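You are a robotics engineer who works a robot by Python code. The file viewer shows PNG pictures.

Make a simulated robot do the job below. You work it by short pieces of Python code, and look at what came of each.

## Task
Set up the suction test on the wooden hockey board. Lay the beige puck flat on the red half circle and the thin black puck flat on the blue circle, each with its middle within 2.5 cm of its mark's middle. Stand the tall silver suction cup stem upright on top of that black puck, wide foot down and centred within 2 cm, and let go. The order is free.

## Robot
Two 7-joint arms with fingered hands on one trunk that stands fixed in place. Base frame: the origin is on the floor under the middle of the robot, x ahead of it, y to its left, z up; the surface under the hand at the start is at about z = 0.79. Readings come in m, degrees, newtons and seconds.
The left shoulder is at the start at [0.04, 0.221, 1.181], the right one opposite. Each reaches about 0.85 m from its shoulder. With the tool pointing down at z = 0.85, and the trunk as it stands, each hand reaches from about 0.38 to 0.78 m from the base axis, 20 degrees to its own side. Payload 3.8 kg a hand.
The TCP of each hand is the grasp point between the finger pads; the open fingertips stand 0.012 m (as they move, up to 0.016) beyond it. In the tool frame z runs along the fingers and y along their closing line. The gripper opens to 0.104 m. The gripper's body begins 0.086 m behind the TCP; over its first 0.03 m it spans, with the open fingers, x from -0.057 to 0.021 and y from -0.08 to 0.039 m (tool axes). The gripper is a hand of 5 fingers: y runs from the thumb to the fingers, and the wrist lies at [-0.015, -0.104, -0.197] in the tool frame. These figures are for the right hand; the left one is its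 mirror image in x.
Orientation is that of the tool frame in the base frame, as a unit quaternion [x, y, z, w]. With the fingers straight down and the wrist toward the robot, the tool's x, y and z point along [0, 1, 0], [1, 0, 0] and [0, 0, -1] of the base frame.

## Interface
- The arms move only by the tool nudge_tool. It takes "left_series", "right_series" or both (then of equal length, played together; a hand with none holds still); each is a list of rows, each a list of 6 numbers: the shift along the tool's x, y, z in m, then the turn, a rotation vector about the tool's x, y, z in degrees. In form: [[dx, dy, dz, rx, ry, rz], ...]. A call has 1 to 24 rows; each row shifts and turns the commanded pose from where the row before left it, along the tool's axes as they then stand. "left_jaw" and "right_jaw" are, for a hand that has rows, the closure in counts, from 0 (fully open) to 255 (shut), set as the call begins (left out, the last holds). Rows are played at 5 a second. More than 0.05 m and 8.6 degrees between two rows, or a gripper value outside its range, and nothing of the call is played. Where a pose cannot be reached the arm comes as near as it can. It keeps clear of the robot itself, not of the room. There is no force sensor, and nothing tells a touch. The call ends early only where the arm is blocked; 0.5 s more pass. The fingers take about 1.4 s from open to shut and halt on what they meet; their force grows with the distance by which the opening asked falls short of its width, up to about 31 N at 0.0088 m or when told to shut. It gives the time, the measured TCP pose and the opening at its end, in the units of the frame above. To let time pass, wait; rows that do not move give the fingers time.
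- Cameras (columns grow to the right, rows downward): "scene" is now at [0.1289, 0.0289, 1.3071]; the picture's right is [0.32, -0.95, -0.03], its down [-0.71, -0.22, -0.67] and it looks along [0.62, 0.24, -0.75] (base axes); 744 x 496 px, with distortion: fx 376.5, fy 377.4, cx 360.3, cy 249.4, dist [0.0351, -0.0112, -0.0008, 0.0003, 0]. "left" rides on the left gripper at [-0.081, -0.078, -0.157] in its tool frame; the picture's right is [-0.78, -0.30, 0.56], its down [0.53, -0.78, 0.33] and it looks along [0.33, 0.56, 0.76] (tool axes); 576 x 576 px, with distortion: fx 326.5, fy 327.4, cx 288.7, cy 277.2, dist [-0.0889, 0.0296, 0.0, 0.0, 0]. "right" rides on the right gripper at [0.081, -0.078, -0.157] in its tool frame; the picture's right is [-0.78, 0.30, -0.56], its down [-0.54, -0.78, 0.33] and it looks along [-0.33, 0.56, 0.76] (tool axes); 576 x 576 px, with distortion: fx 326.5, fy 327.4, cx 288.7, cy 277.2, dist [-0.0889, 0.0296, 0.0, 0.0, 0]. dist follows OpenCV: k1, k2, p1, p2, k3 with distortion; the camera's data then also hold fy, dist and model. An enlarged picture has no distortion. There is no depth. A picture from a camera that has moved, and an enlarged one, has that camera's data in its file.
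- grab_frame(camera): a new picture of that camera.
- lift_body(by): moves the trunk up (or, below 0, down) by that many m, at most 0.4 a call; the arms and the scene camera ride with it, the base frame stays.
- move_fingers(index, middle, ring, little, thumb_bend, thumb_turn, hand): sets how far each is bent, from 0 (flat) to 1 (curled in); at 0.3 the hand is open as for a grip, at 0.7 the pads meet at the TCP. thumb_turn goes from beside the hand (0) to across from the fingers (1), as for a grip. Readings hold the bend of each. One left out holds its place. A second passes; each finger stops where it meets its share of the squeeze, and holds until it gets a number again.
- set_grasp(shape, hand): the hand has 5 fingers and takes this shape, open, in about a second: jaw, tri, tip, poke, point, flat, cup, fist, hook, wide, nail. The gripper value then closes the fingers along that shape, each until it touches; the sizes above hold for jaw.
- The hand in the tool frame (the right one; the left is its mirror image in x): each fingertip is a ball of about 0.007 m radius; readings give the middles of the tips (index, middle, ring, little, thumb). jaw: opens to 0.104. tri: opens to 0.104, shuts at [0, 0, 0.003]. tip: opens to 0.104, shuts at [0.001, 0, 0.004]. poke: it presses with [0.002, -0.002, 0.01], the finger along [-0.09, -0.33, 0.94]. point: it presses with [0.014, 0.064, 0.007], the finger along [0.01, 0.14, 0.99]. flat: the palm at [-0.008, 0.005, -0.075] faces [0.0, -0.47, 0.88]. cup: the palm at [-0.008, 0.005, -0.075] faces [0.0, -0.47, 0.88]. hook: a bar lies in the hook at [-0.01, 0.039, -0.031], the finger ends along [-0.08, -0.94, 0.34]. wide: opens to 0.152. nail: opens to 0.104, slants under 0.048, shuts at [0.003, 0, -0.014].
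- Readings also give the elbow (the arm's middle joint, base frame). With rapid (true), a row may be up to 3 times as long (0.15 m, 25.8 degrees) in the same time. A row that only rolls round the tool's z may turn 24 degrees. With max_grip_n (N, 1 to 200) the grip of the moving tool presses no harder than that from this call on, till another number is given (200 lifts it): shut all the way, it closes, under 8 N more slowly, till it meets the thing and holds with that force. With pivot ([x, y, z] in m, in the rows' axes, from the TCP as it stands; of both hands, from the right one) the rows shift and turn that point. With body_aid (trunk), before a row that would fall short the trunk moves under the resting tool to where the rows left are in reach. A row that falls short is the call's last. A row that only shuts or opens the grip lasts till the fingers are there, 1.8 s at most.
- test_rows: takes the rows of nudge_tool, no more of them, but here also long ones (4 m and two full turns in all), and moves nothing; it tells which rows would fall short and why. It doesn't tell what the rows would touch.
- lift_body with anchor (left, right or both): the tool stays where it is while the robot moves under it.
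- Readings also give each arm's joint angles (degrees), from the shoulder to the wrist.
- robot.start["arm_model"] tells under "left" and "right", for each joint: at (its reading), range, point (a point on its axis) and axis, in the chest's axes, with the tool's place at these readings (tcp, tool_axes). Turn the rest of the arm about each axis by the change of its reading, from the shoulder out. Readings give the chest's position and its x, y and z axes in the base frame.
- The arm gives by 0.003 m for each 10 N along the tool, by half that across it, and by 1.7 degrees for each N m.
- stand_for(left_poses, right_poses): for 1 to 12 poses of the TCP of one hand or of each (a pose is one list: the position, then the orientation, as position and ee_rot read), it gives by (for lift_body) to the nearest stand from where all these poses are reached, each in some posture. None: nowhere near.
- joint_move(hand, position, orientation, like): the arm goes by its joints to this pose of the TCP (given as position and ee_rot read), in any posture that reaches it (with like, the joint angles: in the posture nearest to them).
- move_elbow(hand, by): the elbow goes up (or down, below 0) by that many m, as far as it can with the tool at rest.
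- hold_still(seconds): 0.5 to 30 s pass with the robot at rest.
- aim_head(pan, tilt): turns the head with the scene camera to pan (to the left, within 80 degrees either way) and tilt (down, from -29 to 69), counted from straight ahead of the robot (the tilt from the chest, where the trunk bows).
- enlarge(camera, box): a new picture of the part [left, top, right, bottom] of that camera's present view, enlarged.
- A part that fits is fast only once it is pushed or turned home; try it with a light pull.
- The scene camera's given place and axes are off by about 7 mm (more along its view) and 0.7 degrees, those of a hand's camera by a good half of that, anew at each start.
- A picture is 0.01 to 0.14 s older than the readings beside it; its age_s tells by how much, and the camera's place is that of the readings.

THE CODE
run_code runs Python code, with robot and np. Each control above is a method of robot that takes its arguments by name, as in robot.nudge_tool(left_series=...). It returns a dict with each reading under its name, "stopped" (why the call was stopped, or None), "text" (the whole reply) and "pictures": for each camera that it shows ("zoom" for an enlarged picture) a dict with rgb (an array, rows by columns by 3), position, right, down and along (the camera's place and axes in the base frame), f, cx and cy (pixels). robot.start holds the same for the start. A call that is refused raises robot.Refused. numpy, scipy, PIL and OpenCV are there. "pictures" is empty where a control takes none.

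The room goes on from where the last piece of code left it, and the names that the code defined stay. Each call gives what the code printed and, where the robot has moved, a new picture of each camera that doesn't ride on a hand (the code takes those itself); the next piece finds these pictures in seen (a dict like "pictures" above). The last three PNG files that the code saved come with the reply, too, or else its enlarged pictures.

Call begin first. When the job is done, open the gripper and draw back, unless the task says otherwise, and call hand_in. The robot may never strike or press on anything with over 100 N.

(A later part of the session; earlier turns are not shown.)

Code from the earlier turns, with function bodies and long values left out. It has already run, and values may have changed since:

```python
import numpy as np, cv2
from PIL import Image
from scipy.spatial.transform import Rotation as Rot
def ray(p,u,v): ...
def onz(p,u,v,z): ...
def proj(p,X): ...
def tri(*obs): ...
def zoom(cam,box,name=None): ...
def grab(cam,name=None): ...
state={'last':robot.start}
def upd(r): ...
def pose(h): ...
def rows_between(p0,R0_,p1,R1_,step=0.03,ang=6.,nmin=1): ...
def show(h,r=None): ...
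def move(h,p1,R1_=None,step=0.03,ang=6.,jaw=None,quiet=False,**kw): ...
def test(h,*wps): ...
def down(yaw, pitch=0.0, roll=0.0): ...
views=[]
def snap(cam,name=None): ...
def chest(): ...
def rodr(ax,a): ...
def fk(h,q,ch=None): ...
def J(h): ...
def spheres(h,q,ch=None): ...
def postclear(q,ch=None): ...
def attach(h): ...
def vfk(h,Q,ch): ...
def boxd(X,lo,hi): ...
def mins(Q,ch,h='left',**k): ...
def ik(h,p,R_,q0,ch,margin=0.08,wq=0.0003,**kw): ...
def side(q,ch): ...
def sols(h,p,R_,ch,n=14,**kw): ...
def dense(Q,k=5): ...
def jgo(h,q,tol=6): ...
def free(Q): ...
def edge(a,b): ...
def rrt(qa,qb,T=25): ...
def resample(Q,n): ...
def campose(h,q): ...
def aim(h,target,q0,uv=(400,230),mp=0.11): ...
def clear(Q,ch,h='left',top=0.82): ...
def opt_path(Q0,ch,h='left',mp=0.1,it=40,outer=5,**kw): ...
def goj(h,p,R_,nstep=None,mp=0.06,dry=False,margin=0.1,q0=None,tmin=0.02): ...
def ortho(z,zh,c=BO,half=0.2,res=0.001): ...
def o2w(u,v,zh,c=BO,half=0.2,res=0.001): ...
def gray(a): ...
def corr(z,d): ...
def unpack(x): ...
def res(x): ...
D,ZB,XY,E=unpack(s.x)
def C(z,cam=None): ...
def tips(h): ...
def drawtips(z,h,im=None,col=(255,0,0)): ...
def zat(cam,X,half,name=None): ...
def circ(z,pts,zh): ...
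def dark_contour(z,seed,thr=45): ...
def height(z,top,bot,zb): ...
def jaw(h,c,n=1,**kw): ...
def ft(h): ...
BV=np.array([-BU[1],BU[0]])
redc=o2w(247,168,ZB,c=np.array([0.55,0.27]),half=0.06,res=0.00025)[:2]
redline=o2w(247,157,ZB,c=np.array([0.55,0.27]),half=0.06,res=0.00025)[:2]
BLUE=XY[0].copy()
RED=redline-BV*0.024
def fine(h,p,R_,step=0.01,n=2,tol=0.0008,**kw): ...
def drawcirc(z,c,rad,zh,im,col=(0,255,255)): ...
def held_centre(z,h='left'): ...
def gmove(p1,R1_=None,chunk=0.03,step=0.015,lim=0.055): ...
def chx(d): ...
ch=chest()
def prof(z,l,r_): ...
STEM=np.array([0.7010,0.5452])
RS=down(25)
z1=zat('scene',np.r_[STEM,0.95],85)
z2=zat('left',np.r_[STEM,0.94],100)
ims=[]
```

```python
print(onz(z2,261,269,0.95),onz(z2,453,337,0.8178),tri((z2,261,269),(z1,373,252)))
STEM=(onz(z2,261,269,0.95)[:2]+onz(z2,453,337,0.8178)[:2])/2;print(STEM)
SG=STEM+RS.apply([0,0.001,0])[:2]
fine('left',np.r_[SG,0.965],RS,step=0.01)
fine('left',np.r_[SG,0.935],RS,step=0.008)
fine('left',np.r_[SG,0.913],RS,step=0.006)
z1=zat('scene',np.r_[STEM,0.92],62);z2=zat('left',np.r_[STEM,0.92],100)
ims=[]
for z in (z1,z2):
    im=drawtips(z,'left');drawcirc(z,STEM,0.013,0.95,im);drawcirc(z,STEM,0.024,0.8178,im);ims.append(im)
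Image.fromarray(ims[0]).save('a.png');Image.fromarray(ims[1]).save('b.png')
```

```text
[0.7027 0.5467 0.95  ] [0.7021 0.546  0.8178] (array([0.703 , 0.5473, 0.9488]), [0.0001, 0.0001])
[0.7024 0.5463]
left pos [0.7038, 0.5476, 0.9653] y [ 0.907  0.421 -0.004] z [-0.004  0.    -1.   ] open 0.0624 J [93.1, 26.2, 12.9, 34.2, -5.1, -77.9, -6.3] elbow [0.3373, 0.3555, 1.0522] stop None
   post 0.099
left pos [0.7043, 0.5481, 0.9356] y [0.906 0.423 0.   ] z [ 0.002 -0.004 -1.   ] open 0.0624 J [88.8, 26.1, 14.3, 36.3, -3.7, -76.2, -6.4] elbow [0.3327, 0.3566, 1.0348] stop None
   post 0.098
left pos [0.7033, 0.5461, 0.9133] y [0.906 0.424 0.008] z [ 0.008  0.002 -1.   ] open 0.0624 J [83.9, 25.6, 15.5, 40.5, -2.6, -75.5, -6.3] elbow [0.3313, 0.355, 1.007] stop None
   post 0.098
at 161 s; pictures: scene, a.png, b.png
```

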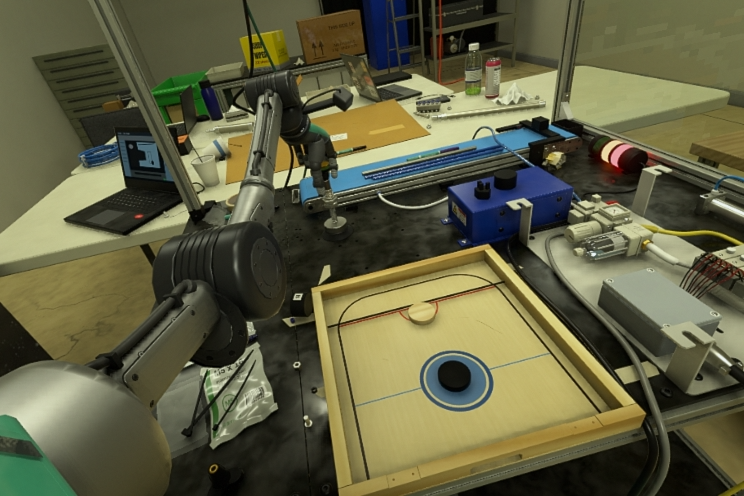

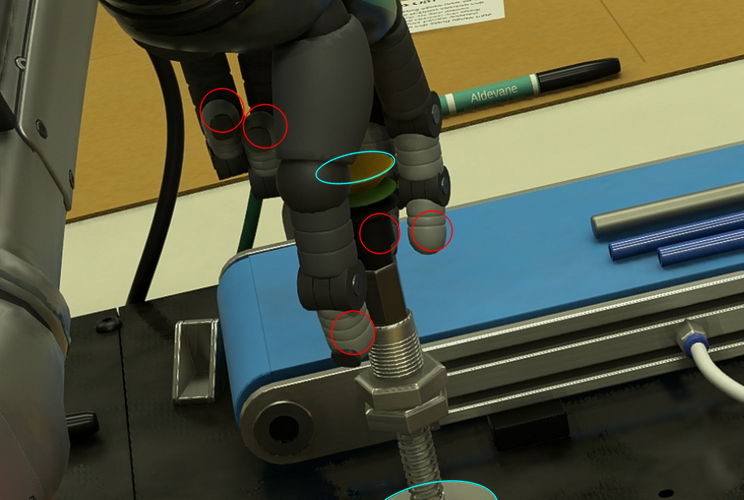

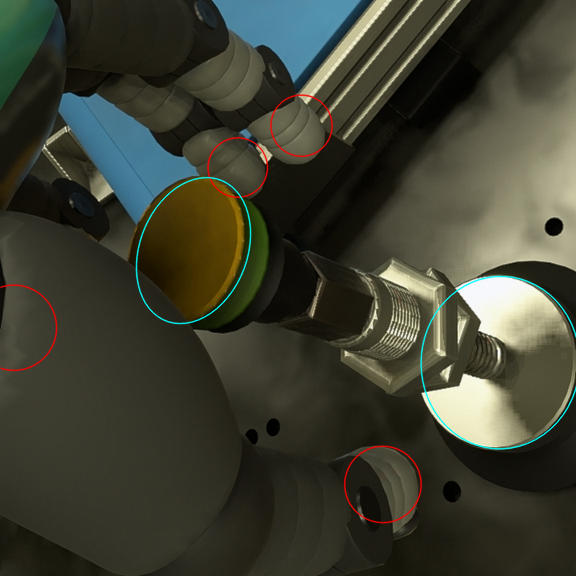

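```python
def stemview(tag=''):
    p=pose('left')[0]
    z1=zat('scene',p+[0,0,-0.04],95);z2=zat('left',p+[0,0,-0.03],115)
    Image.fromarray(z1['rgb']).save('a.png');Image.fromarray(z2['rgb']).save('b.png');return z1,z2
jaw('left',190,max_grip_n=6);ft('left')
jaw('left',255,max_grip_n=6);upd(robot.hold_still(seconds=0.5));ft('left')
jaw('left',255,n=3,max_grip_n=15);upd(robot.hold_still(seconds=0.5));ft('left');show('left')
z1,z2=stemview()
im=z2['rgb'].copy();drawcirc(z2,STEM,0.013,0.95,im);drawcirc(z2,STEM,0.024,0.8178,im);Image.fromarray(drawtips(z2,'left',im)).save('b.png')
```

```text
tri 0.0243 [0.6, 0.6, 0.95, 0.96, 0.61, 1.0] [[-0.0092, 0.0191, 0.0037], [0.0084, 0.0201, 0.0041], [0.0252, -0.0066, -0.0557], [0.0351, -0.0078, -0.0617], [0.0006, -0.021, 0.0035]]
tri 0.0078 [0.69, 0.67, 0.99, 1.0, 0.67, 1.0] [[-0.0082, 0.0092, 0.0043], [0.0087, 0.0112, 0.0044], [0.0253, -0.0072, -0.0614], [0.0365, -0.0082, -0.0663], [0.0, -0.0124, 0.0031]]
tri 0.0068 [0.7, 0.67, 1.0, 1.0, 0.67, 1.0] [[-0.0094, 0.0082, 0.0031], [0.0087, 0.0112, 0.0044], [0.0245, -0.0042, -0.0647], [0.0371, -0.0055, -0.0707], [0.0, -0.0105, 0.0026]]
left pos [0.7028, 0.5465, 0.9142] y [0.906 0.424 0.008] z [ 0.008  0.002 -1.   ] open 0.0068 J [84.0, 25.6, 15.4, 40.4, -2.7, -75.4, -6.3] elbow [0.3319, 0.3535, 1.0108] stop None
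at 166 s; pictures: scene, a.png, b.png
```

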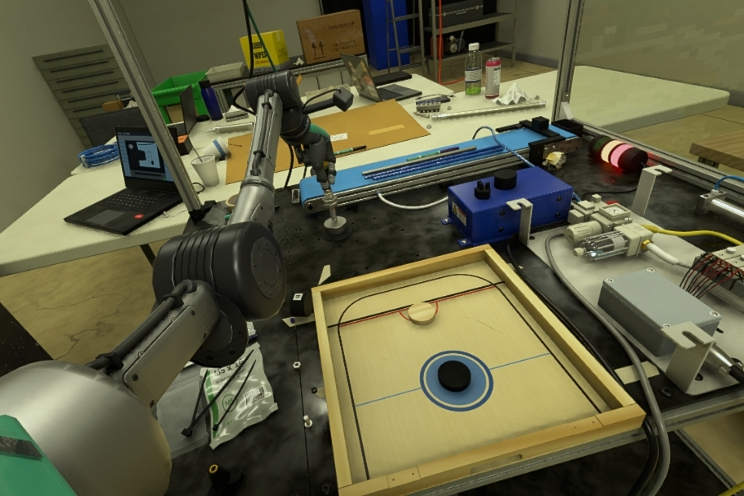

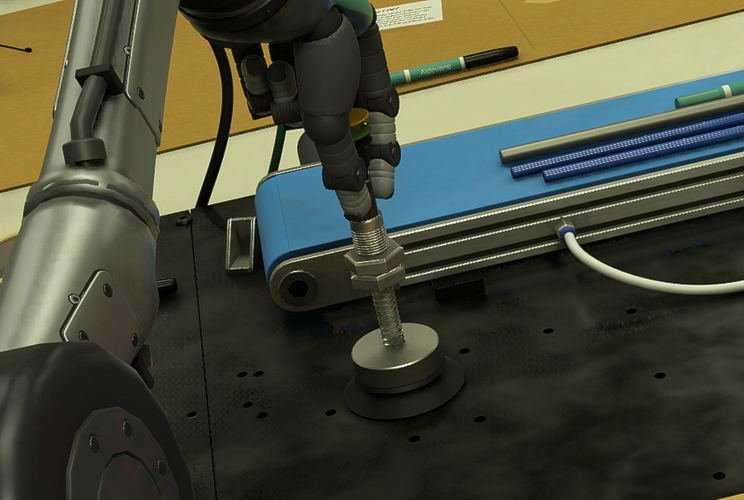

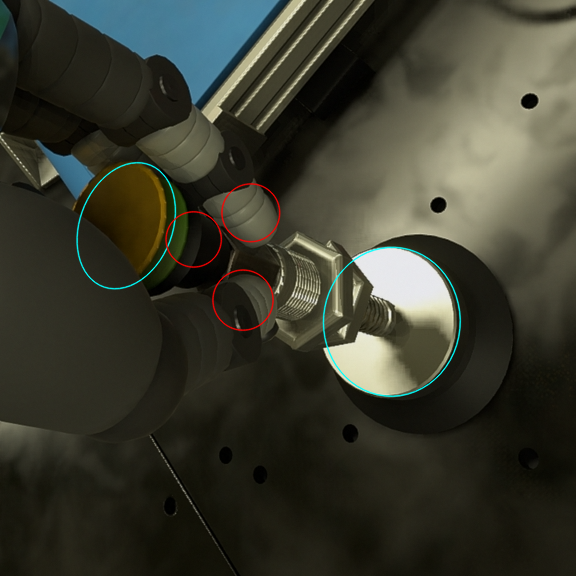

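```python
zgs=pose('left')[0][2];g0=z2
upd(robot.nudge_tool(left_series=[[0,0,-0.0025,0,0,0]]*4));ft('left');show('left')
p=pose('left')[0];g1=zat('left',p+[0,0,-0.03],115)
if abs(state['last']['left_opening']-0.0068)<0.003:
    move('left',p+[0,0,0.04],step=0.006);ft('left')
upd(robot.hold_still(seconds=0.5))
z1,z2=stemview()
Image.fromarray(np.hstack([g0['rgb'],g1['rgb'],z2['rgb']])).save('b.png')
```

```text
tri 0.0071 [0.7, 0.67, 1.0, 1.0, 0.67, 1.0] [[-0.0094, 0.0082, 0.0031], [0.0092, 0.0107, 0.004], [0.0245, -0.0042, -0.0647], [0.0371, -0.0055, -0.0707], [0.0, -0.0105, 0.0026]]
left pos [0.7032, 0.5466, 0.9222] y [0.906 0.424 0.008] z [ 0.008  0.002 -1.   ] open 0.0071 J [85.0, 25.7, 15.1, 40.3, -2.9, -76.2, -6.3] elbow [0.332, 0.3559, 1.0128] stop None
left pos [0.7033, 0.5474, 0.9631] y [0.906 0.424 0.008] z [ 0.008  0.002 -1.   ] open 0.007 J [91.8, 26.4, 13.1, 35.9, -4.2, -77.9, -6.4] elbow [0.3348, 0.3551, 1.046] stop None
tri 0.007 [0.7, 0.67, 1.0, 1.0, 0.67, 1.0] [[-0.0094, 0.0082, 0.0031], [0.0091, 0.0112, 0.0046], [0.0245, -0.0042, -0.0647], [0.0371, -0.0055, -0.0707], [0.0, -0.0105, 0.0026]]
at 169 s; pictures: scene, a.png, b.png
```

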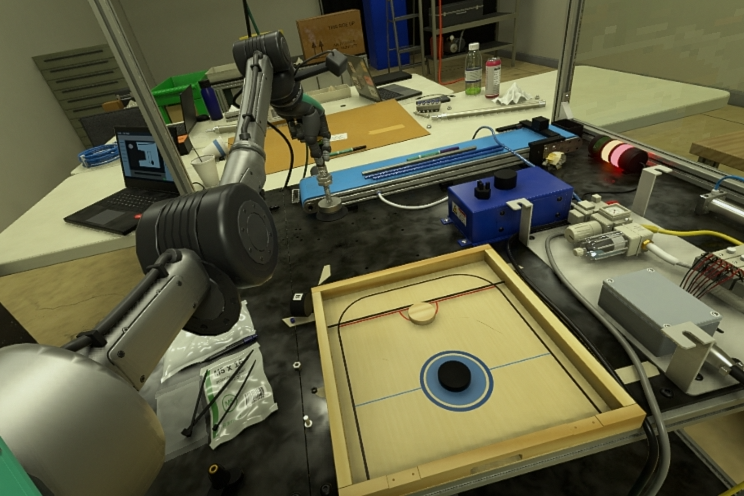

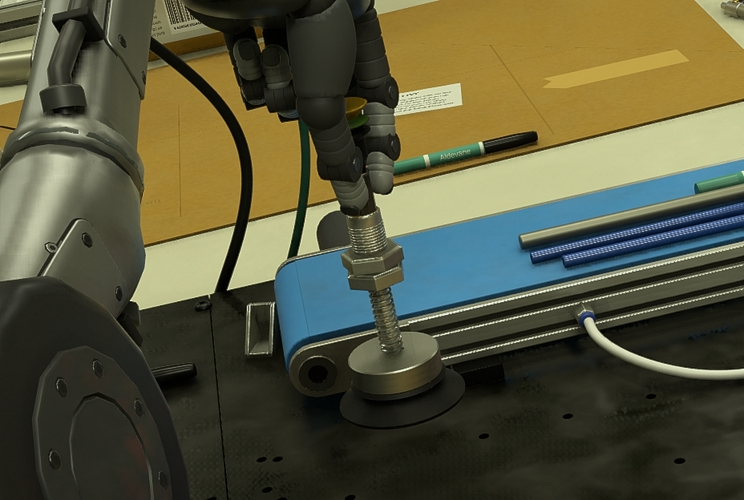

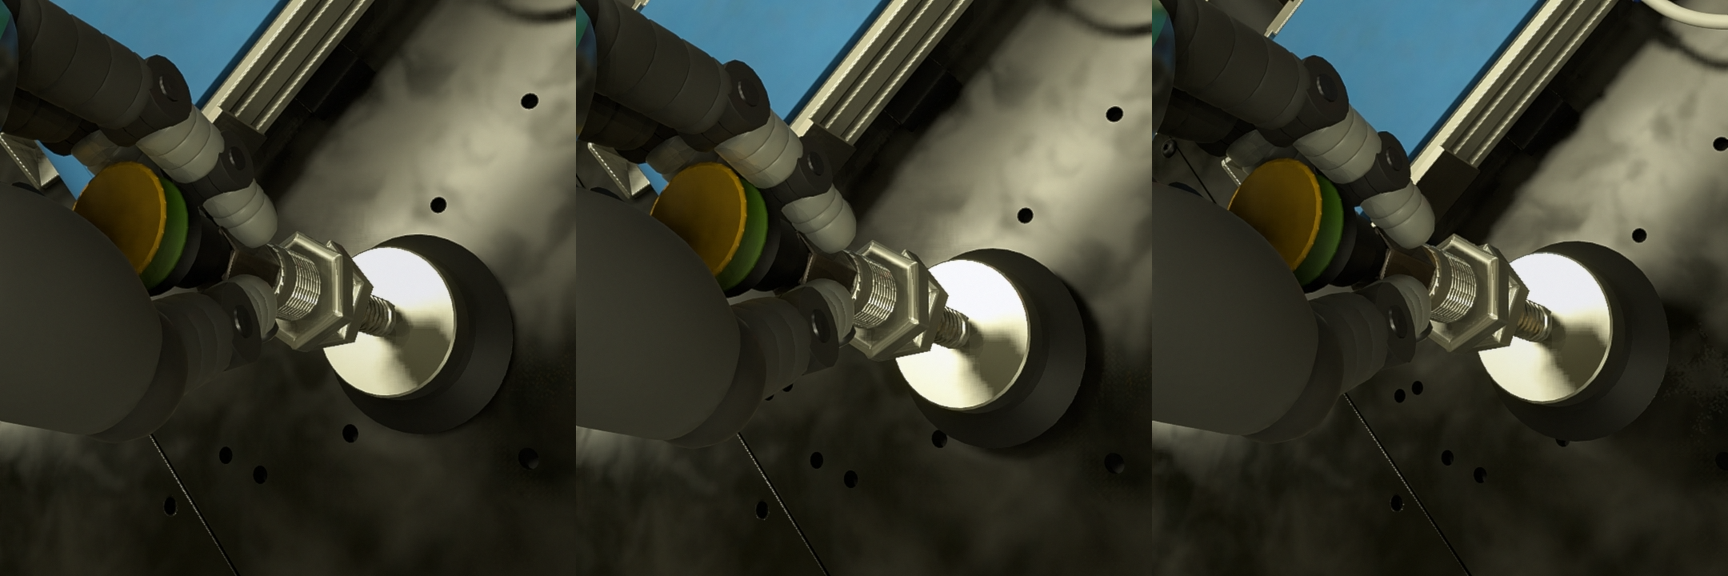

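```python
if gmove([0.64,0.45,0.975],down(20),step=0.01):
    for by in (0.05,0.06,0.07,0.07):
        r=upd(robot.lift_body(by=by,anchor='left'));m=mins(J('left'),chest());print(r['chest position'],r['left_position'],r['left_opening'],J('left'),m,r['stopped'])
        if m['post']<0.06 or r['stopped']:break
upd(robot.aim_head(pan=25,tilt=45));ft('left')
z1,z2=stemview()
```

```text
left pos [0.6408, 0.453, 0.9748] y [ 0.938  0.348 -0.001] z [-0.002  0.004 -1.   ] open 0.0073 J [71.2, 18.3, 15.4, 79.0, -1.2, -101.6, -5.1] elbow [0.3259, 0.3194, 0.9493] stop None
   post 0.107
[0.0199, -0.0008, 1.1311] [0.6425, 0.4526, 0.9752] 0.0071 [ 63.   16.7  16.5  75.7  -1.4 -94.   -4.6] {'post': 0.104, 'table': 0.095, 'trunk': 0.173, 'self': 0.258, 'room': 0.374} None
[-0.002, -0.0007, 1.195] [0.6416, 0.4514, 0.9756] 0.007 [ 54.8  15.3  17.3  70.1  -1.5 -84.1  -3.9] {'post': 0.099, 'table': 0.136, 'trunk': 0.158, 'self': 0.253, 'room': 0.374} None
[-0.0176, 0.002, 1.2637] [0.6413, 0.4522, 0.9745] 0.0067 [ 49.1  14.3  18.1  61.1  -1.9 -72.6  -3.6] {'post': 0.093, 'table': 0.134, 'trunk': 0.145, 'self': 0.242, 'room': 0.371} None
[-0.0275, 0.0002, 1.3358] [0.6404, 0.4512, 0.9755] 0.0053 [ 46.6  14.3  18.1  49.3  -1.9 -60.2  -3.1] {'post': 0.092, 'table': 0.134, 'trunk': 0.14, 'self': 0.231, 'room': 0.349} None
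tri 0.0063 [0.68, 0.68, 1.0, 1.0, 0.68, 1.0] [[-0.0095, 0.0089, 0.0048], [0.0097, 0.0101, 0.0036], [0.0245, -0.0042, -0.0647], [0.0371, -0.0055, -0.0707], [0.0011, -0.0092, 0.0017]]
at 181 s; pictures: scene, a.png, b.png
```

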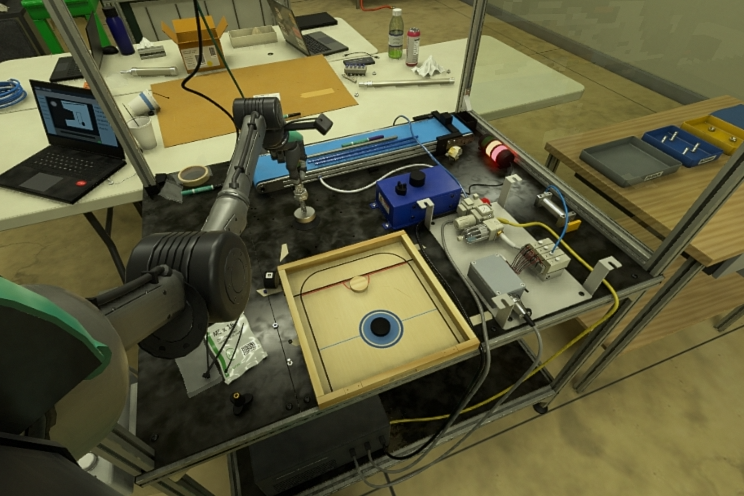

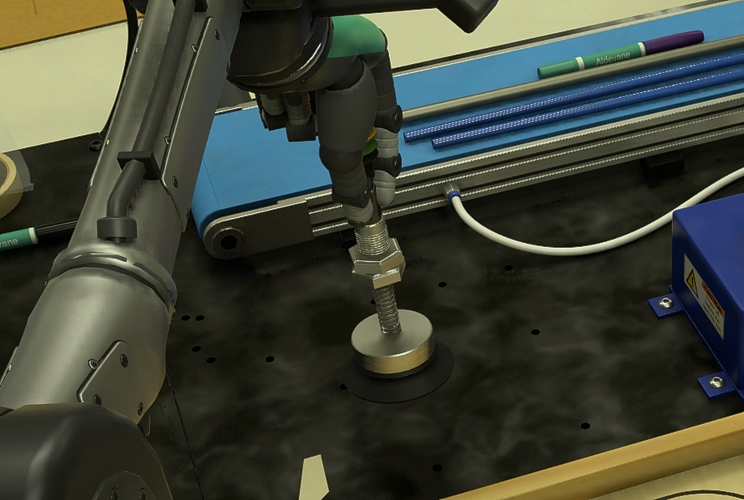

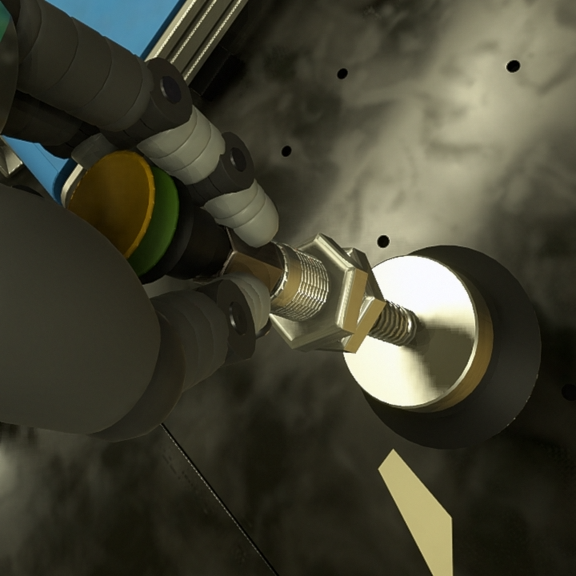

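```python
p,R_=pose('left')
disc,e=tri((z1,392,333),(z2,411,333));print('disc',disc,e,'tool',R_.inv().apply(disc-p))
o,d=ray(z2,113,207);ts=np.linspace(0.1,0.25,300);P=o+ts[:,None]*d;top=P[np.abs(np.linalg.norm(P-disc,axis=1)-0.132).argmin()];print('top tool',R_.inv().apply(top-p),'tilt',np.degrees((top-disc)[:2]/0.132))
ok=gmove([0.56,0.30,0.972],down(15),step=0.01) and gmove(np.r_[BLUE,0.96],down(10),step=0.01,lim=0.065)
upd(robot.hold_still(seconds=1));ft('left')
z1,z2=stemview()
```

```text
disc [0.6345 0.4432 0.8808] [0.0003, 0.0003] tool [-0.0061 -0.0089  0.094 ]
top tool [ 0.0009  0.0055 -0.037 ] tilt [4.8937 4.7901]
left pos [0.5597, 0.3018, 0.9697] y [0.965 0.263 0.006] z [ 0.005  0.006 -1.   ] open 0.0058 J [20.3, 14.1, -1.8, 90.9, 3.8, -74.6, 16.8] elbow [0.137, 0.2898, 1.0787] stop None
   post 0.064
left pos [0.4667, 0.1795, 0.9612] y [0.985 0.173 0.006] z [ 0.006  0.    -1.   ] open 0.006 J [4.9, 11.5, -14.4, 112.9, -4.1, -80.7, 26.9] elbow [0.0629, 0.2738, 1.0492] stop None
   post 0.079
tri 0.006 [0.68, 0.67, 1.0, 1.0, 0.68, 1.0] [[-0.0095, 0.0089, 0.0048], [0.009, 0.0113, 0.0044], [0.0245, -0.0042, -0.0647], [0.0371, -0.0055, -0.0707], [0.0011, -0.0092, 0.0017]]
at 194 s; pictures: scene, a.png, b.png
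```

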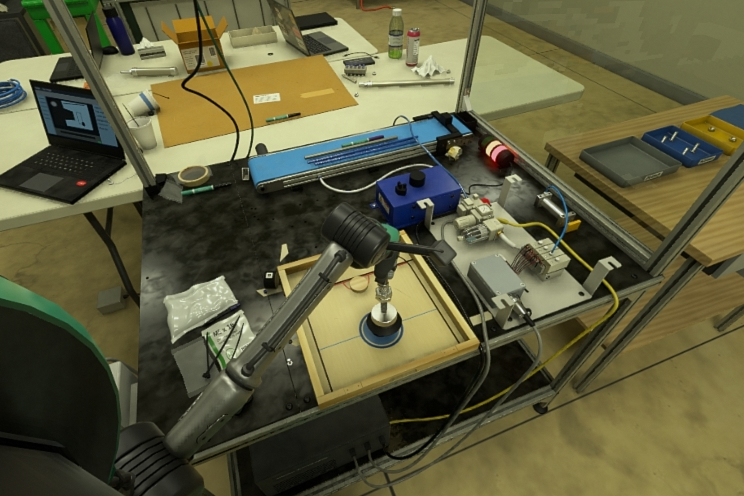

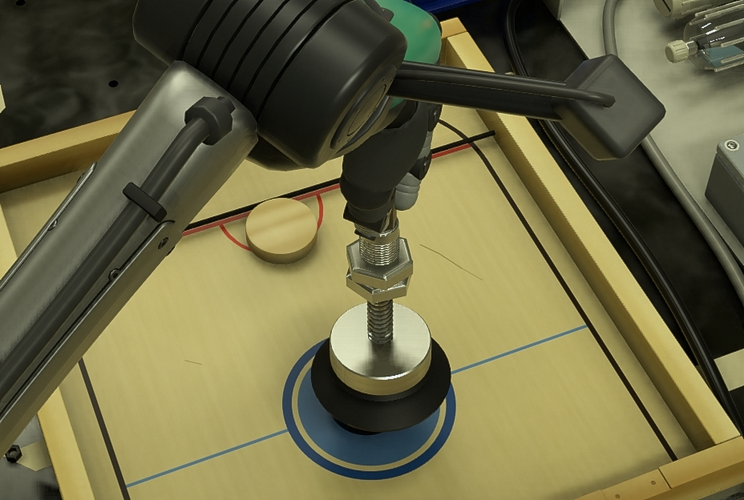

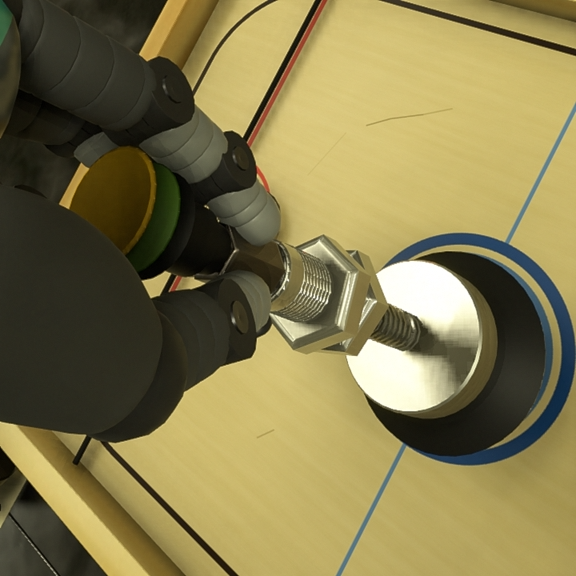

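```python
def stemaxis(z1,z2,ds,dl,tl):
    p,R_=pose('left');disc,e=tri((z1,*ds),(z2,*dl))
    o,d=ray(z2,*tl);ts=np.linspace(0.1,0.25,1500);P=o+ts[:,None]*d;top=P[np.abs(np.linalg.norm(P-disc,axis=1)-0.1315).argmin()]
    a=(disc-top)/np.linalg.norm(disc-top);foot=disc+0.028*a
    print('disc',disc,e,'foot',foot,'tilt',np.degrees(-a[:2]).round(1),'tool: top',R_.inv().apply(top-p),'foot',R_.inv().apply(foot-p))
    return R_.inv().apply(a),R_.inv().apply(foot-p)
at,ftl=stemaxis(z1,z2,(381,340),(415,337),(114,203))
def upright(at,ftl,zfoot):
    p,R_=pose('left');a=R_.apply(at);c=np.cross(a,[0,0,-1.]);Rn=Rot.from_rotvec(c/np.linalg.norm(c)*np.arcsin(np.linalg.norm(c)))*R_
    return np.r_[BLUE,zfoot]-Rn.apply(ftl),Rn
pn,Rn=upright(at,ftl,0.818);print(pn)
gmove(pn,Rn,step=0.005,lim=0.055);upd(robot.hold_still(seconds=1));ft('left')
z1,z2=stemview()
ims=[]
for z in (z1,z2):
    im=z['rgb'].copy();drawcirc(z,BLUE,0.013,0.818+0.1595,im);drawcirc(z,BLUE,0.024,0.846,im);drawcirc(z,BLUE,0.0335,0.818,im,(255,0,255));drawcirc(z,BLUE,0.045,ZB,im,(255,255,0));ims.append(im)
Image.fromarray(ims[0]).save('a.png');Image.fromarray(ims[1]).save('b.png')
```

```text
disc [0.4579 0.1706 0.8686] [0.0003, 0.0003] foot [0.4551 0.1687 0.8408] tilt [5.8 3.8] tool: top [-0.001   0.0043 -0.0379] foot [-0.0085 -0.0144  0.1203]
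[0.4671 0.1834 0.9394]
left pos [0.4666, 0.1836, 0.9385] y [0.98  0.166 0.11 ] z [ 0.101  0.067 -0.993] open 0.006 J [0.2, 12.8, -16.6, 112.5, -11.1, -71.5, 30.0] elbow [0.0384, 0.2781, 1.0477] stop None
   post 0.08
tri 0.006 [0.68, 0.67, 1.0, 1.0, 0.68, 1.0] [[-0.0095, 0.0089, 0.0048], [0.009, 0.0113, 0.0044], [0.0245, -0.0042, -0.0647], [0.0371, -0.0055, -0.0707], [0.0011, -0.0092, 0.0017]]
at 197 s; pictures: scene, a.png, b.png
```

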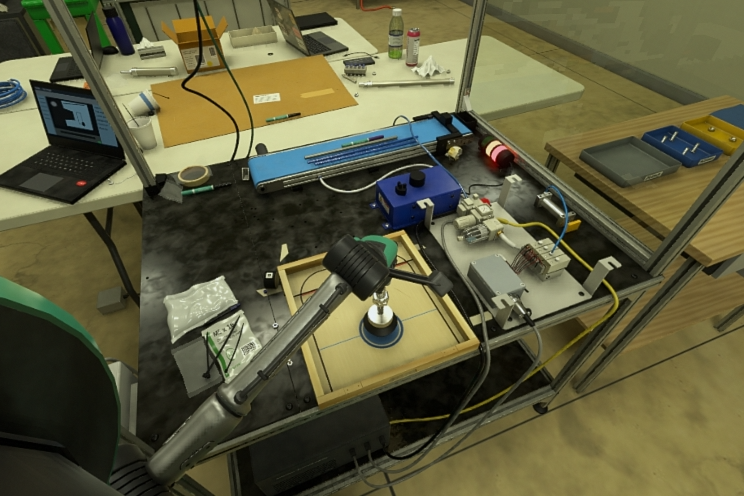

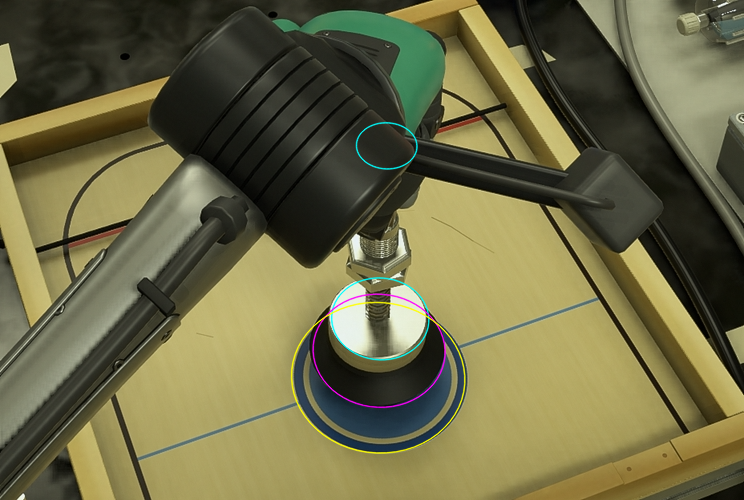

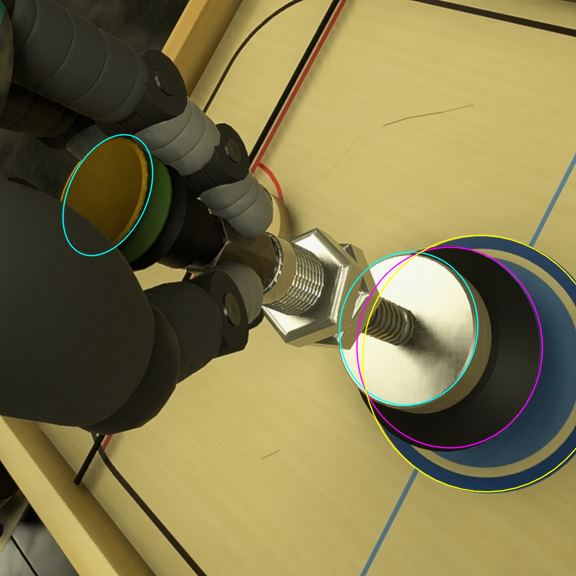

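```python
def dn(dz,n=1):
    R_=pose('left')[1];d=R_.inv().apply([0,0,-dz/n]);return upd(robot.nudge_tool(left_series=[[float(x) for x in d]+[0,0,0]]*n))
box=[230,290,470,530]
def pic(): return zoom('left',box)['rgb']
def shift(a,b,rect):
    x0,y0,x1,y1=rect;ga,gb=gray(a),gray(b);M=cv2.matchTemplate(gb[y0-15:y1+15,x0-15:x1+15],ga[y0:y1,x0:x1],cv2.TM_CCOEFF_NORMED);_,mx,_,(x,y)=cv2.minMaxLoc(M);return x-15,y-15,round(mx,2)
zr=grab('left');print(proj(C(zr,'left'),[[*BLUE,0.846],[*BLUE,0.977],[*BLUE,0.89]]))
uv=proj(C(zr,'left'),[*BLUE,0.89])[0];box=[int(uv[0]-115),int(uv[1]-115),int(uv[0]+115),int(uv[1]+115)]
pics=[pic()]
for dz,n in [(0.010,4),(0.002,1),(0.002,1),(0.002,1)]:
    r=dn(dz,n);pics.append(pic());print(r['left_position'],r['left_opening'],r['left_fingertips'][0],r['left_fingertips'][4],shift(pics[0],pics[-1],(260,240,340,330)),r['stopped'])
Image.fromarray(np.hstack([pics[0],pics[2],pics[-1]])).save('b.png')
zs=zat('scene',np.r_[BLUE,0.83],62);im=zs['rgb'].copy();drawcirc(zs,BLUE,0.024,0.8305,im);drawcirc(zs,BLUE,0.0335,0.8025,im,(255,0,255));drawcirc(zs,BLUE,0.045,ZB,im,(255,255,0));Image.fromarray(im).save('a.png')
```

```text
[[362.7776 362.8543]
 [240.7293 309.1225]
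 [333.0549 349.9082]]
[0.4665, 0.1828, 0.9284] 0.006 [-0.0095, 0.0089, 0.0048] [0.0011, -0.0092, 0.0017] (0, 0, 1.0) None
[0.4667, 0.1846, 0.9265] 0.006 [-0.0095, 0.0089, 0.0048] [0.0011, -0.0092, 0.0017] (0, 0, 1.0) None
[0.4664, 0.1843, 0.9251] 0.0059 [-0.0095, 0.0089, 0.0048] [0.0011, -0.0092, 0.0017] (0, 0, 0.99) None
[0.4664, 0.1838, 0.9248] 0.0062 [-0.0095, 0.0089, 0.0048] [0.0011, -0.0092, 0.0017] (0, 0, 0.99) None
at 199 s; pictures: scene, b.png, a.png
```

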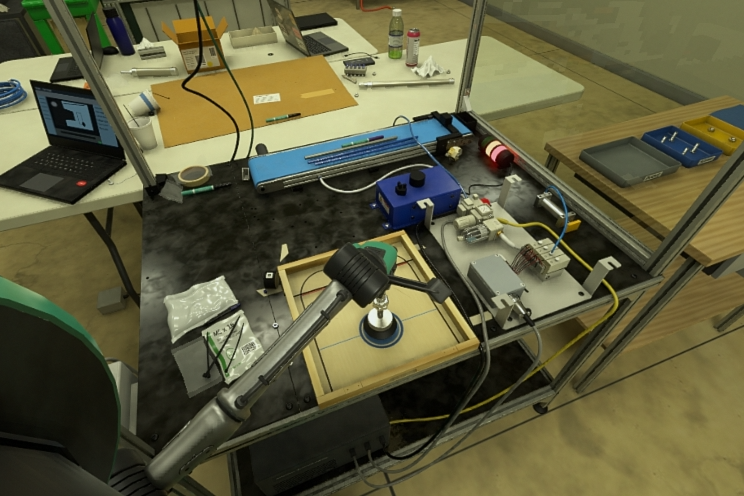

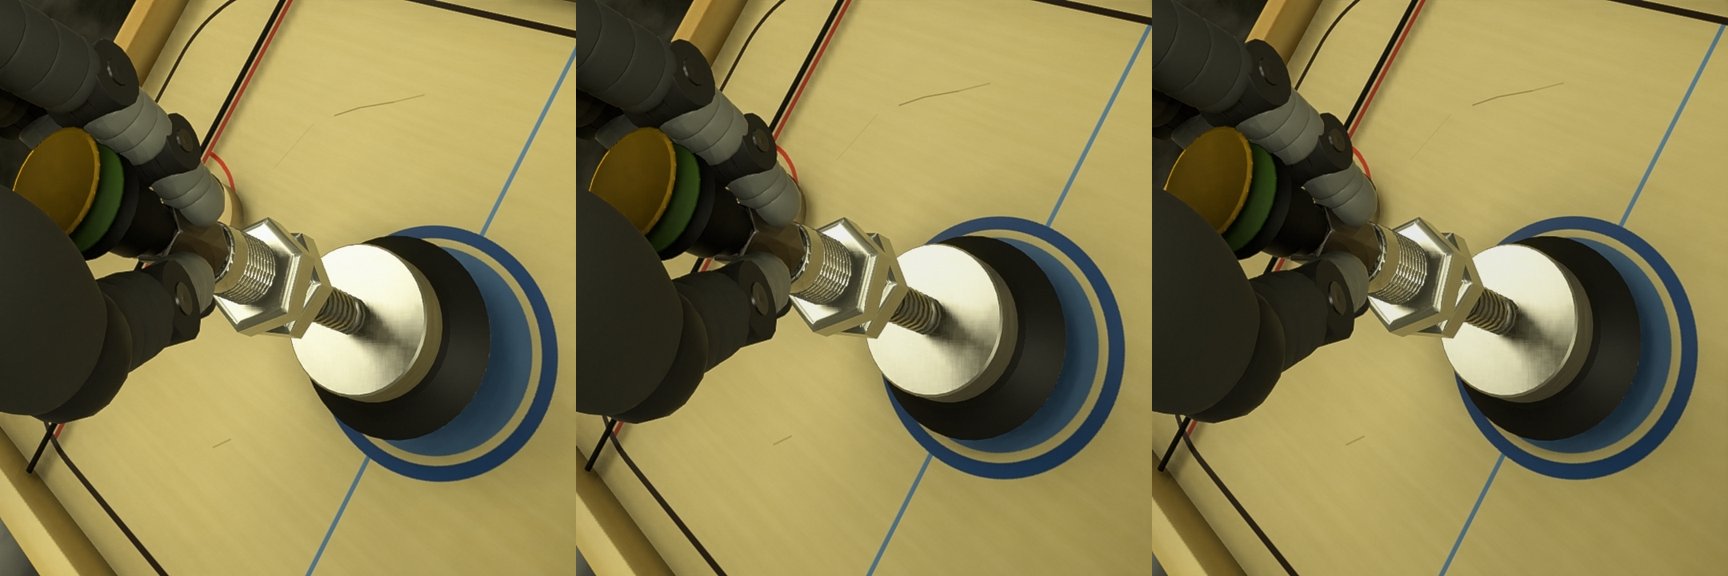

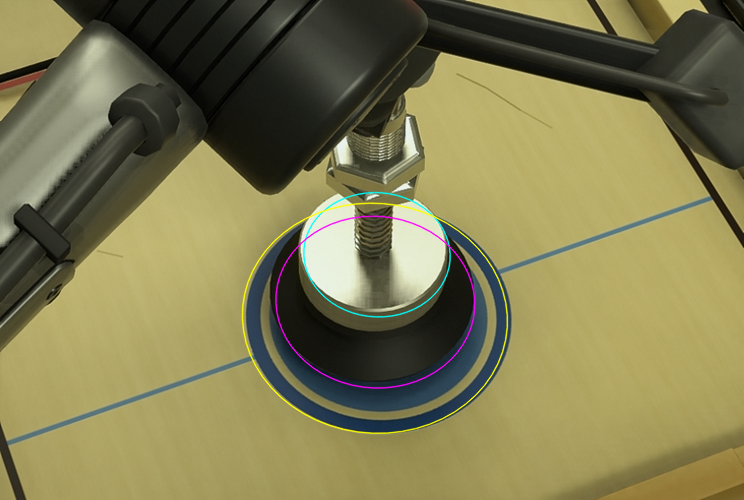

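```python
def sshift(a,b,rect):
    x0,y0,x1,y1=rect;ga,gb=gray(a),gray(b);M=cv2.matchTemplate(gb[y0-20:y1+20,x0-20:x1+20],ga[y0:y1,x0:x1],cv2.TM_CCOEFF_NORMED);_,mx,_,(x,y)=cv2.minMaxLoc(M)
    dx=(M[y,x+1]-M[y,x-1])/(2*(2*M[y,x]-M[y,x+1]-M[y,x-1]));dy=(M[y+1,x]-M[y-1,x])/(2*(2*M[y,x]-M[y+1,x]-M[y-1,x]));return round(float(x-20+dx),2),round(float(y-20+dy),2)
r=dn(0.0015);pics.append(pic());print(r['left_position'],r['left_opening'])
for a_,b_ in zip(pics[1:-1],pics[2:]): print('board',sshift(a_,b_,(310,70,430,125)),'stem',sshift(a_,b_,(330,250,430,390)))
```

```text
[0.4659, 0.1843, 0.9271] 0.0062
board (0.4, -1.92) stem (0.03, 0.01)
board (-0.19, -1.92) stem (-0.05, 0.07)
board (0.21, 1.14) stem (-0.87, 0.15)
board (-0.79, 0.96) stem (0.13, 0.61)
at 200 s; pictures: scene, 390_zoom.png
```

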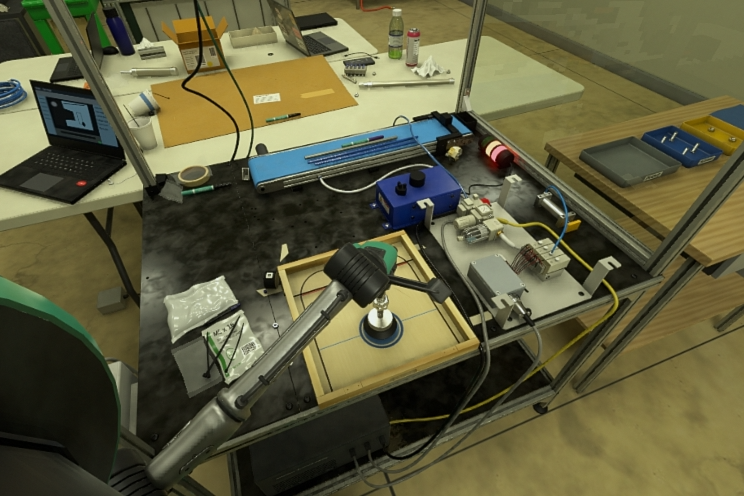

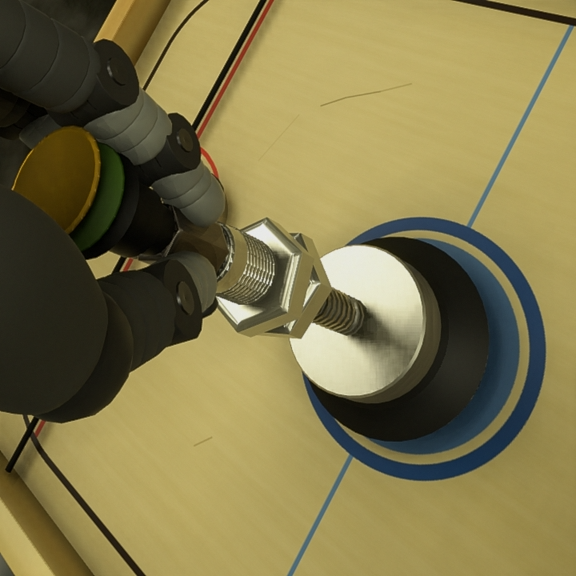

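```python
r=dn(-0.003,2);print(r['left_position'])
jaw('left',255,n=2,max_grip_n=3);ft('left')
jaw('left',215);ft('left');p1=pic()
jaw('left',180);jaw('left',90);ft('left');upd(robot.hold_still(seconds=1));show('left');p2=pic()
Image.fromarray(np.hstack([p1,p2])).save('b.png')
zs=zat('scene',np.r_[BLUE,0.83],62);im=zs['rgb'].copy();drawcirc(zs,BLUE,0.024,0.8305,im);drawcirc(zs,BLUE,0.0335,0.8025,im,(255,0,255));drawcirc(zs,BLUE,0.045,ZB,im,(255,255,0));Image.fromarray(im).save('a.png')
```

```text
[0.4674, 0.1827, 0.9266]
tri 0.0069 [0.67, 0.68, 1.0, 1.0, 0.67, 1.0] [[-0.0091, 0.0095, 0.0041], [0.0088, 0.0096, 0.0041], [0.0245, -0.0042, -0.0647], [0.0375, -0.0059, -0.0702], [0.0009, -0.0101, 0.0025]]
tri 0.0164 [0.64, 0.64, 0.97, 0.98, 0.64, 1.0] [[-0.0093, 0.0147, 0.0043], [0.0073, 0.015, 0.0042], [0.0252, -0.0072, -0.0581], [0.0375, -0.0079, -0.0648], [-0.0002, -0.0156, 0.0022]]
tri 0.0664 [0.44, 0.44, 0.95, 0.96, 0.45, 1.0] [[-0.0082, 0.0403, 0.0038], [0.0083, 0.0411, 0.0045], [0.0247, -0.0078, -0.0558], [0.037, -0.0084, -0.0613], [0.0, -0.0422, 0.003]]
left pos [0.4674, 0.1838, 0.9232] y [0.98  0.166 0.112] z [ 0.102  0.068 -0.992] open 0.0664 J [-0.3, 12.6, -16.8, 110.2, -11.7, -68.9, 30.7] elbow [0.0384, 0.2726, 1.0488] stop None
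at 206 s; pictures: scene, b.png, a.png
```

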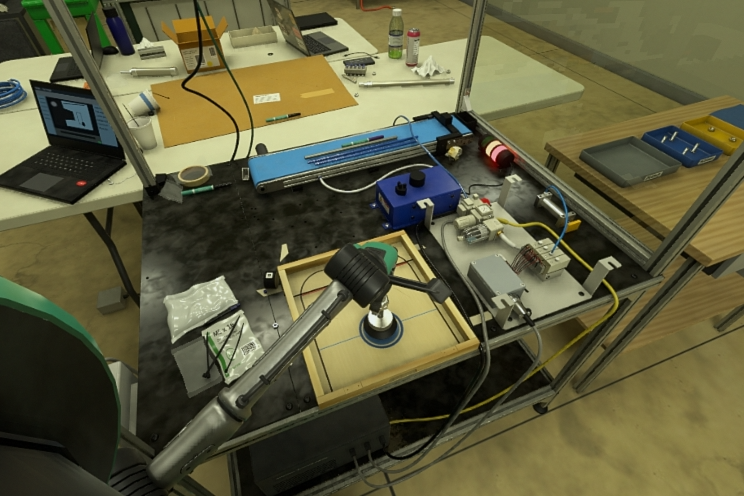

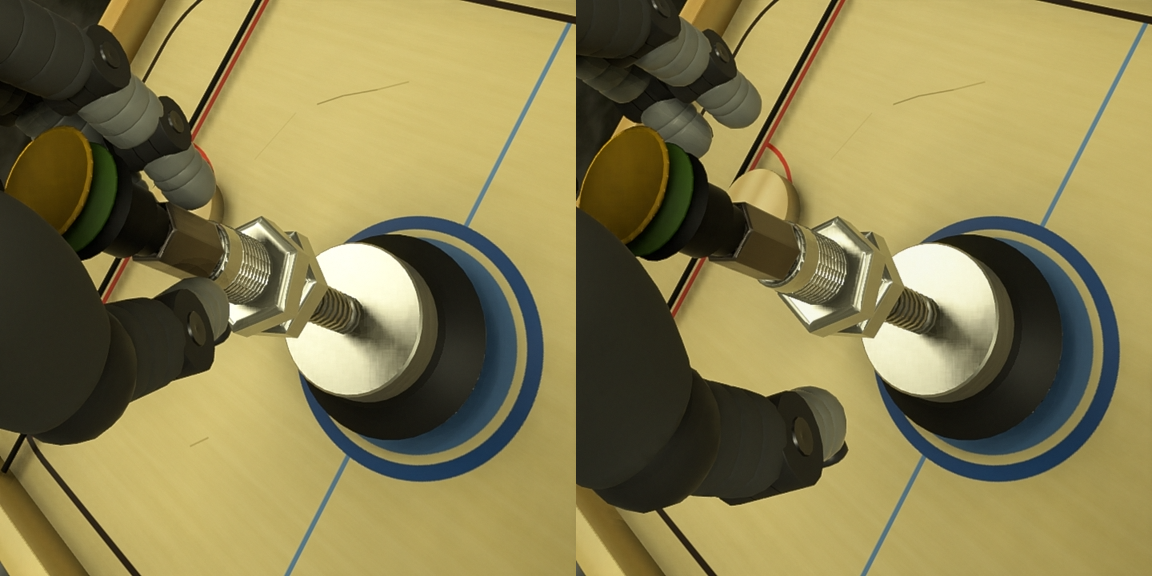

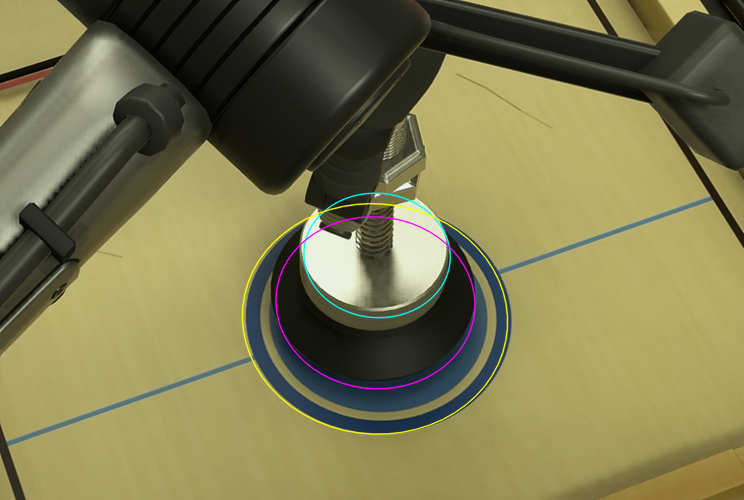

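```python
p,R_=pose('left')
ok=gmove(p+[0,0,0.10],R_,step=0.008,lim=0.06)
if ok:
    goj('left',[0.55,0.36,1.07],down(-35,8),mp=0.05)
    jaw('left',0,max_grip_n=200)
upd(robot.hold_still(seconds=3));show('left')
zs=zat('scene',np.r_[(BLUE*2+RED)/3,0.86],100);zl=zat('left',np.r_[(BLUE*2+RED)/3,0.86],125)
Image.fromarray(zs['rgb']).save('a.png');Image.fromarray(zl['rgb']).save('b.png')
```

```text
left pos [0.4685, 0.1845, 1.0247] y [0.98  0.166 0.112] z [ 0.102  0.068 -0.992] open 0.0664 J [6.9, 11.6, -14.9, 120.9, -8.1, -85.9, 24.9] elbow [0.0727, 0.2716, 1.0536] stop None
   post 0.077
plan [ 36.   9.  29.  84.  31. -97. -56.] 0.0 0.0 {'post': 0.073, 'table': 0.185, 'trunk': 0.06, 'lowtcp': 1.024}
[ 21.3  11.3   6.7 102.5  12.3 -91.4 -14.7] err 0.9 tcp [0.5149, 0.3026, 1.0348] {'post': 0.073, 'table': 0.193, 'trunk': 0.076, 'self': 0.237, 'room': 0.348} None
[ 35.3  10.7  27.6  83.6  32.8 -96.5 -54.4] err 2.0 tcp [0.55, 0.3597, 1.07] {'post': 0.091, 'table': 0.23, 'trunk': 0.106, 'self': 0.197, 'room': 0.348} None
left pos [0.55, 0.36, 1.07] y [ 0.811 -0.568  0.14 ] z [ 0.115 -0.079 -0.99 ] open 0.0963 J [35.1, 10.7, 27.5, 84.0, 32.7, -96.2, -54.3] elbow [0.1956, 0.288, 1.1187] stop None
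at 221 s; pictures: scene, a.png, b.png
```

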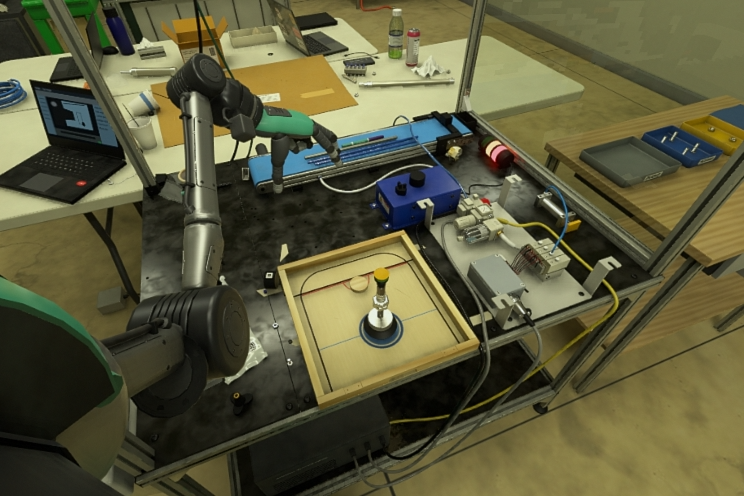

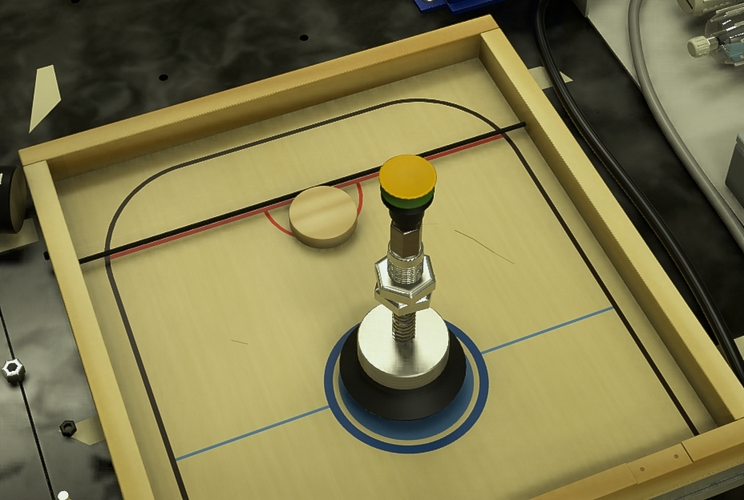

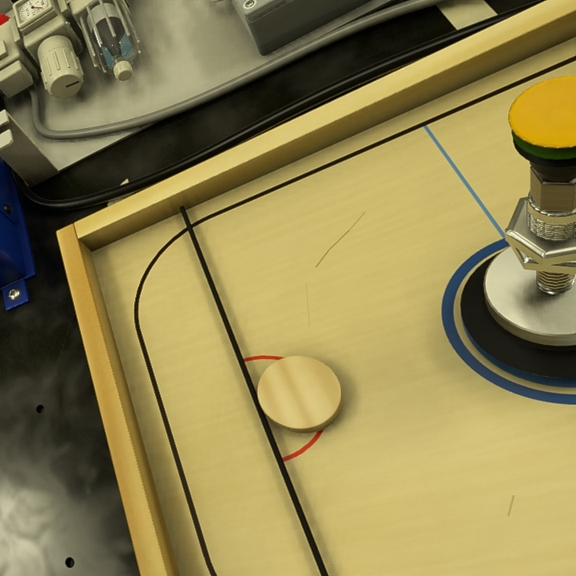

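```python
top,e1=tri((zs,408,176),(zl,556,113));disc,e2=tri((zs,403,339),(zl,555,287))
print('top',top,e1,'disc',disc,e2,'off blue mm',(disc[:2]-BLUE)*1000,'tilt deg',np.degrees(np.linalg.norm((top-disc)[:2])/(top-disc)[2]))
be,e3=tri((zs,323,213),(zl,299,392));print('beige',be,e3,'to arc centre mm',np.linalg.norm(be[:2]-redc)*1000,'to chord mid',np.linalg.norm(be[:2]-redline)*1000,'to area middle',np.linalg.norm(be[:2]-(redline-BV*0.015))*1000)
zn=C(grab('scene'),'scene');c=np.array([0.62,0.30])
Image.fromarray(np.hstack([ortho(C(views[3]),0.795,c=c,half=0.55,res=0.0015),ortho(zn,0.795,c=c,half=0.55,res=0.0015)])).save('o.png')
show('right')
```

```text
top [0.4719 0.1839 0.9607] [0.0, 0.0] disc [0.4701 0.1834 0.8268] [0.0008, 0.0008] off blue mm [2.6368 2.712 ] tilt deg 0.83104235270489
beige [0.5503 0.2672 0.7994] [0.0006, 0.0006] to arc centre mm 19.736040226070525 to chord mid 22.485089062478025 to area middle 7.524129927898444
right pos [0.4682, -0.2711, 1.2472] y [1.    0.003 0.004] z [ 0.004  0.004 -1.   ] open 0.1037 J [65.4, 67.0, -42.4, 117.5, -113.5, 88.6, -138.7] elbow [0.1428, -0.4822, 1.2991] stop None
at 223 s; pictures: o.png
```

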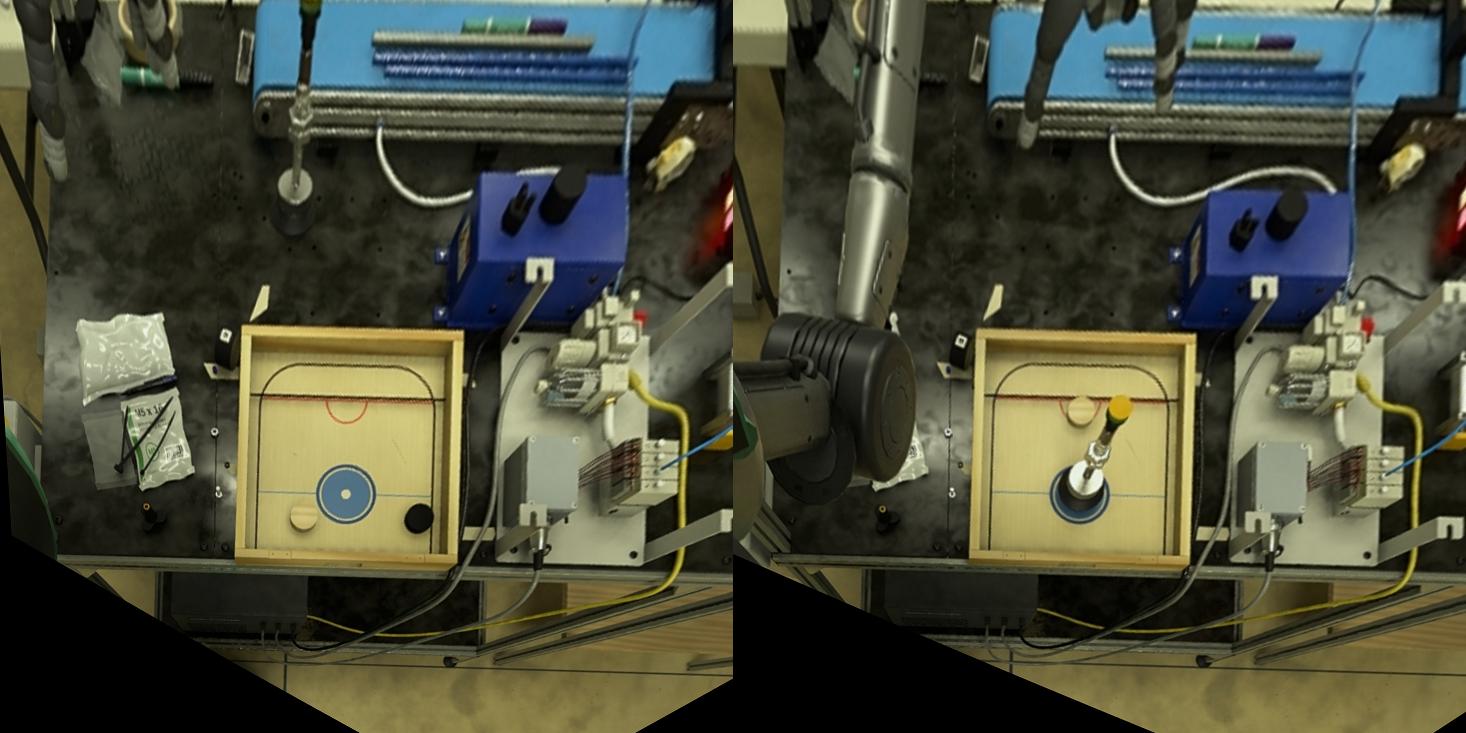

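Request:
hand_in()

```text
Handed in.
```

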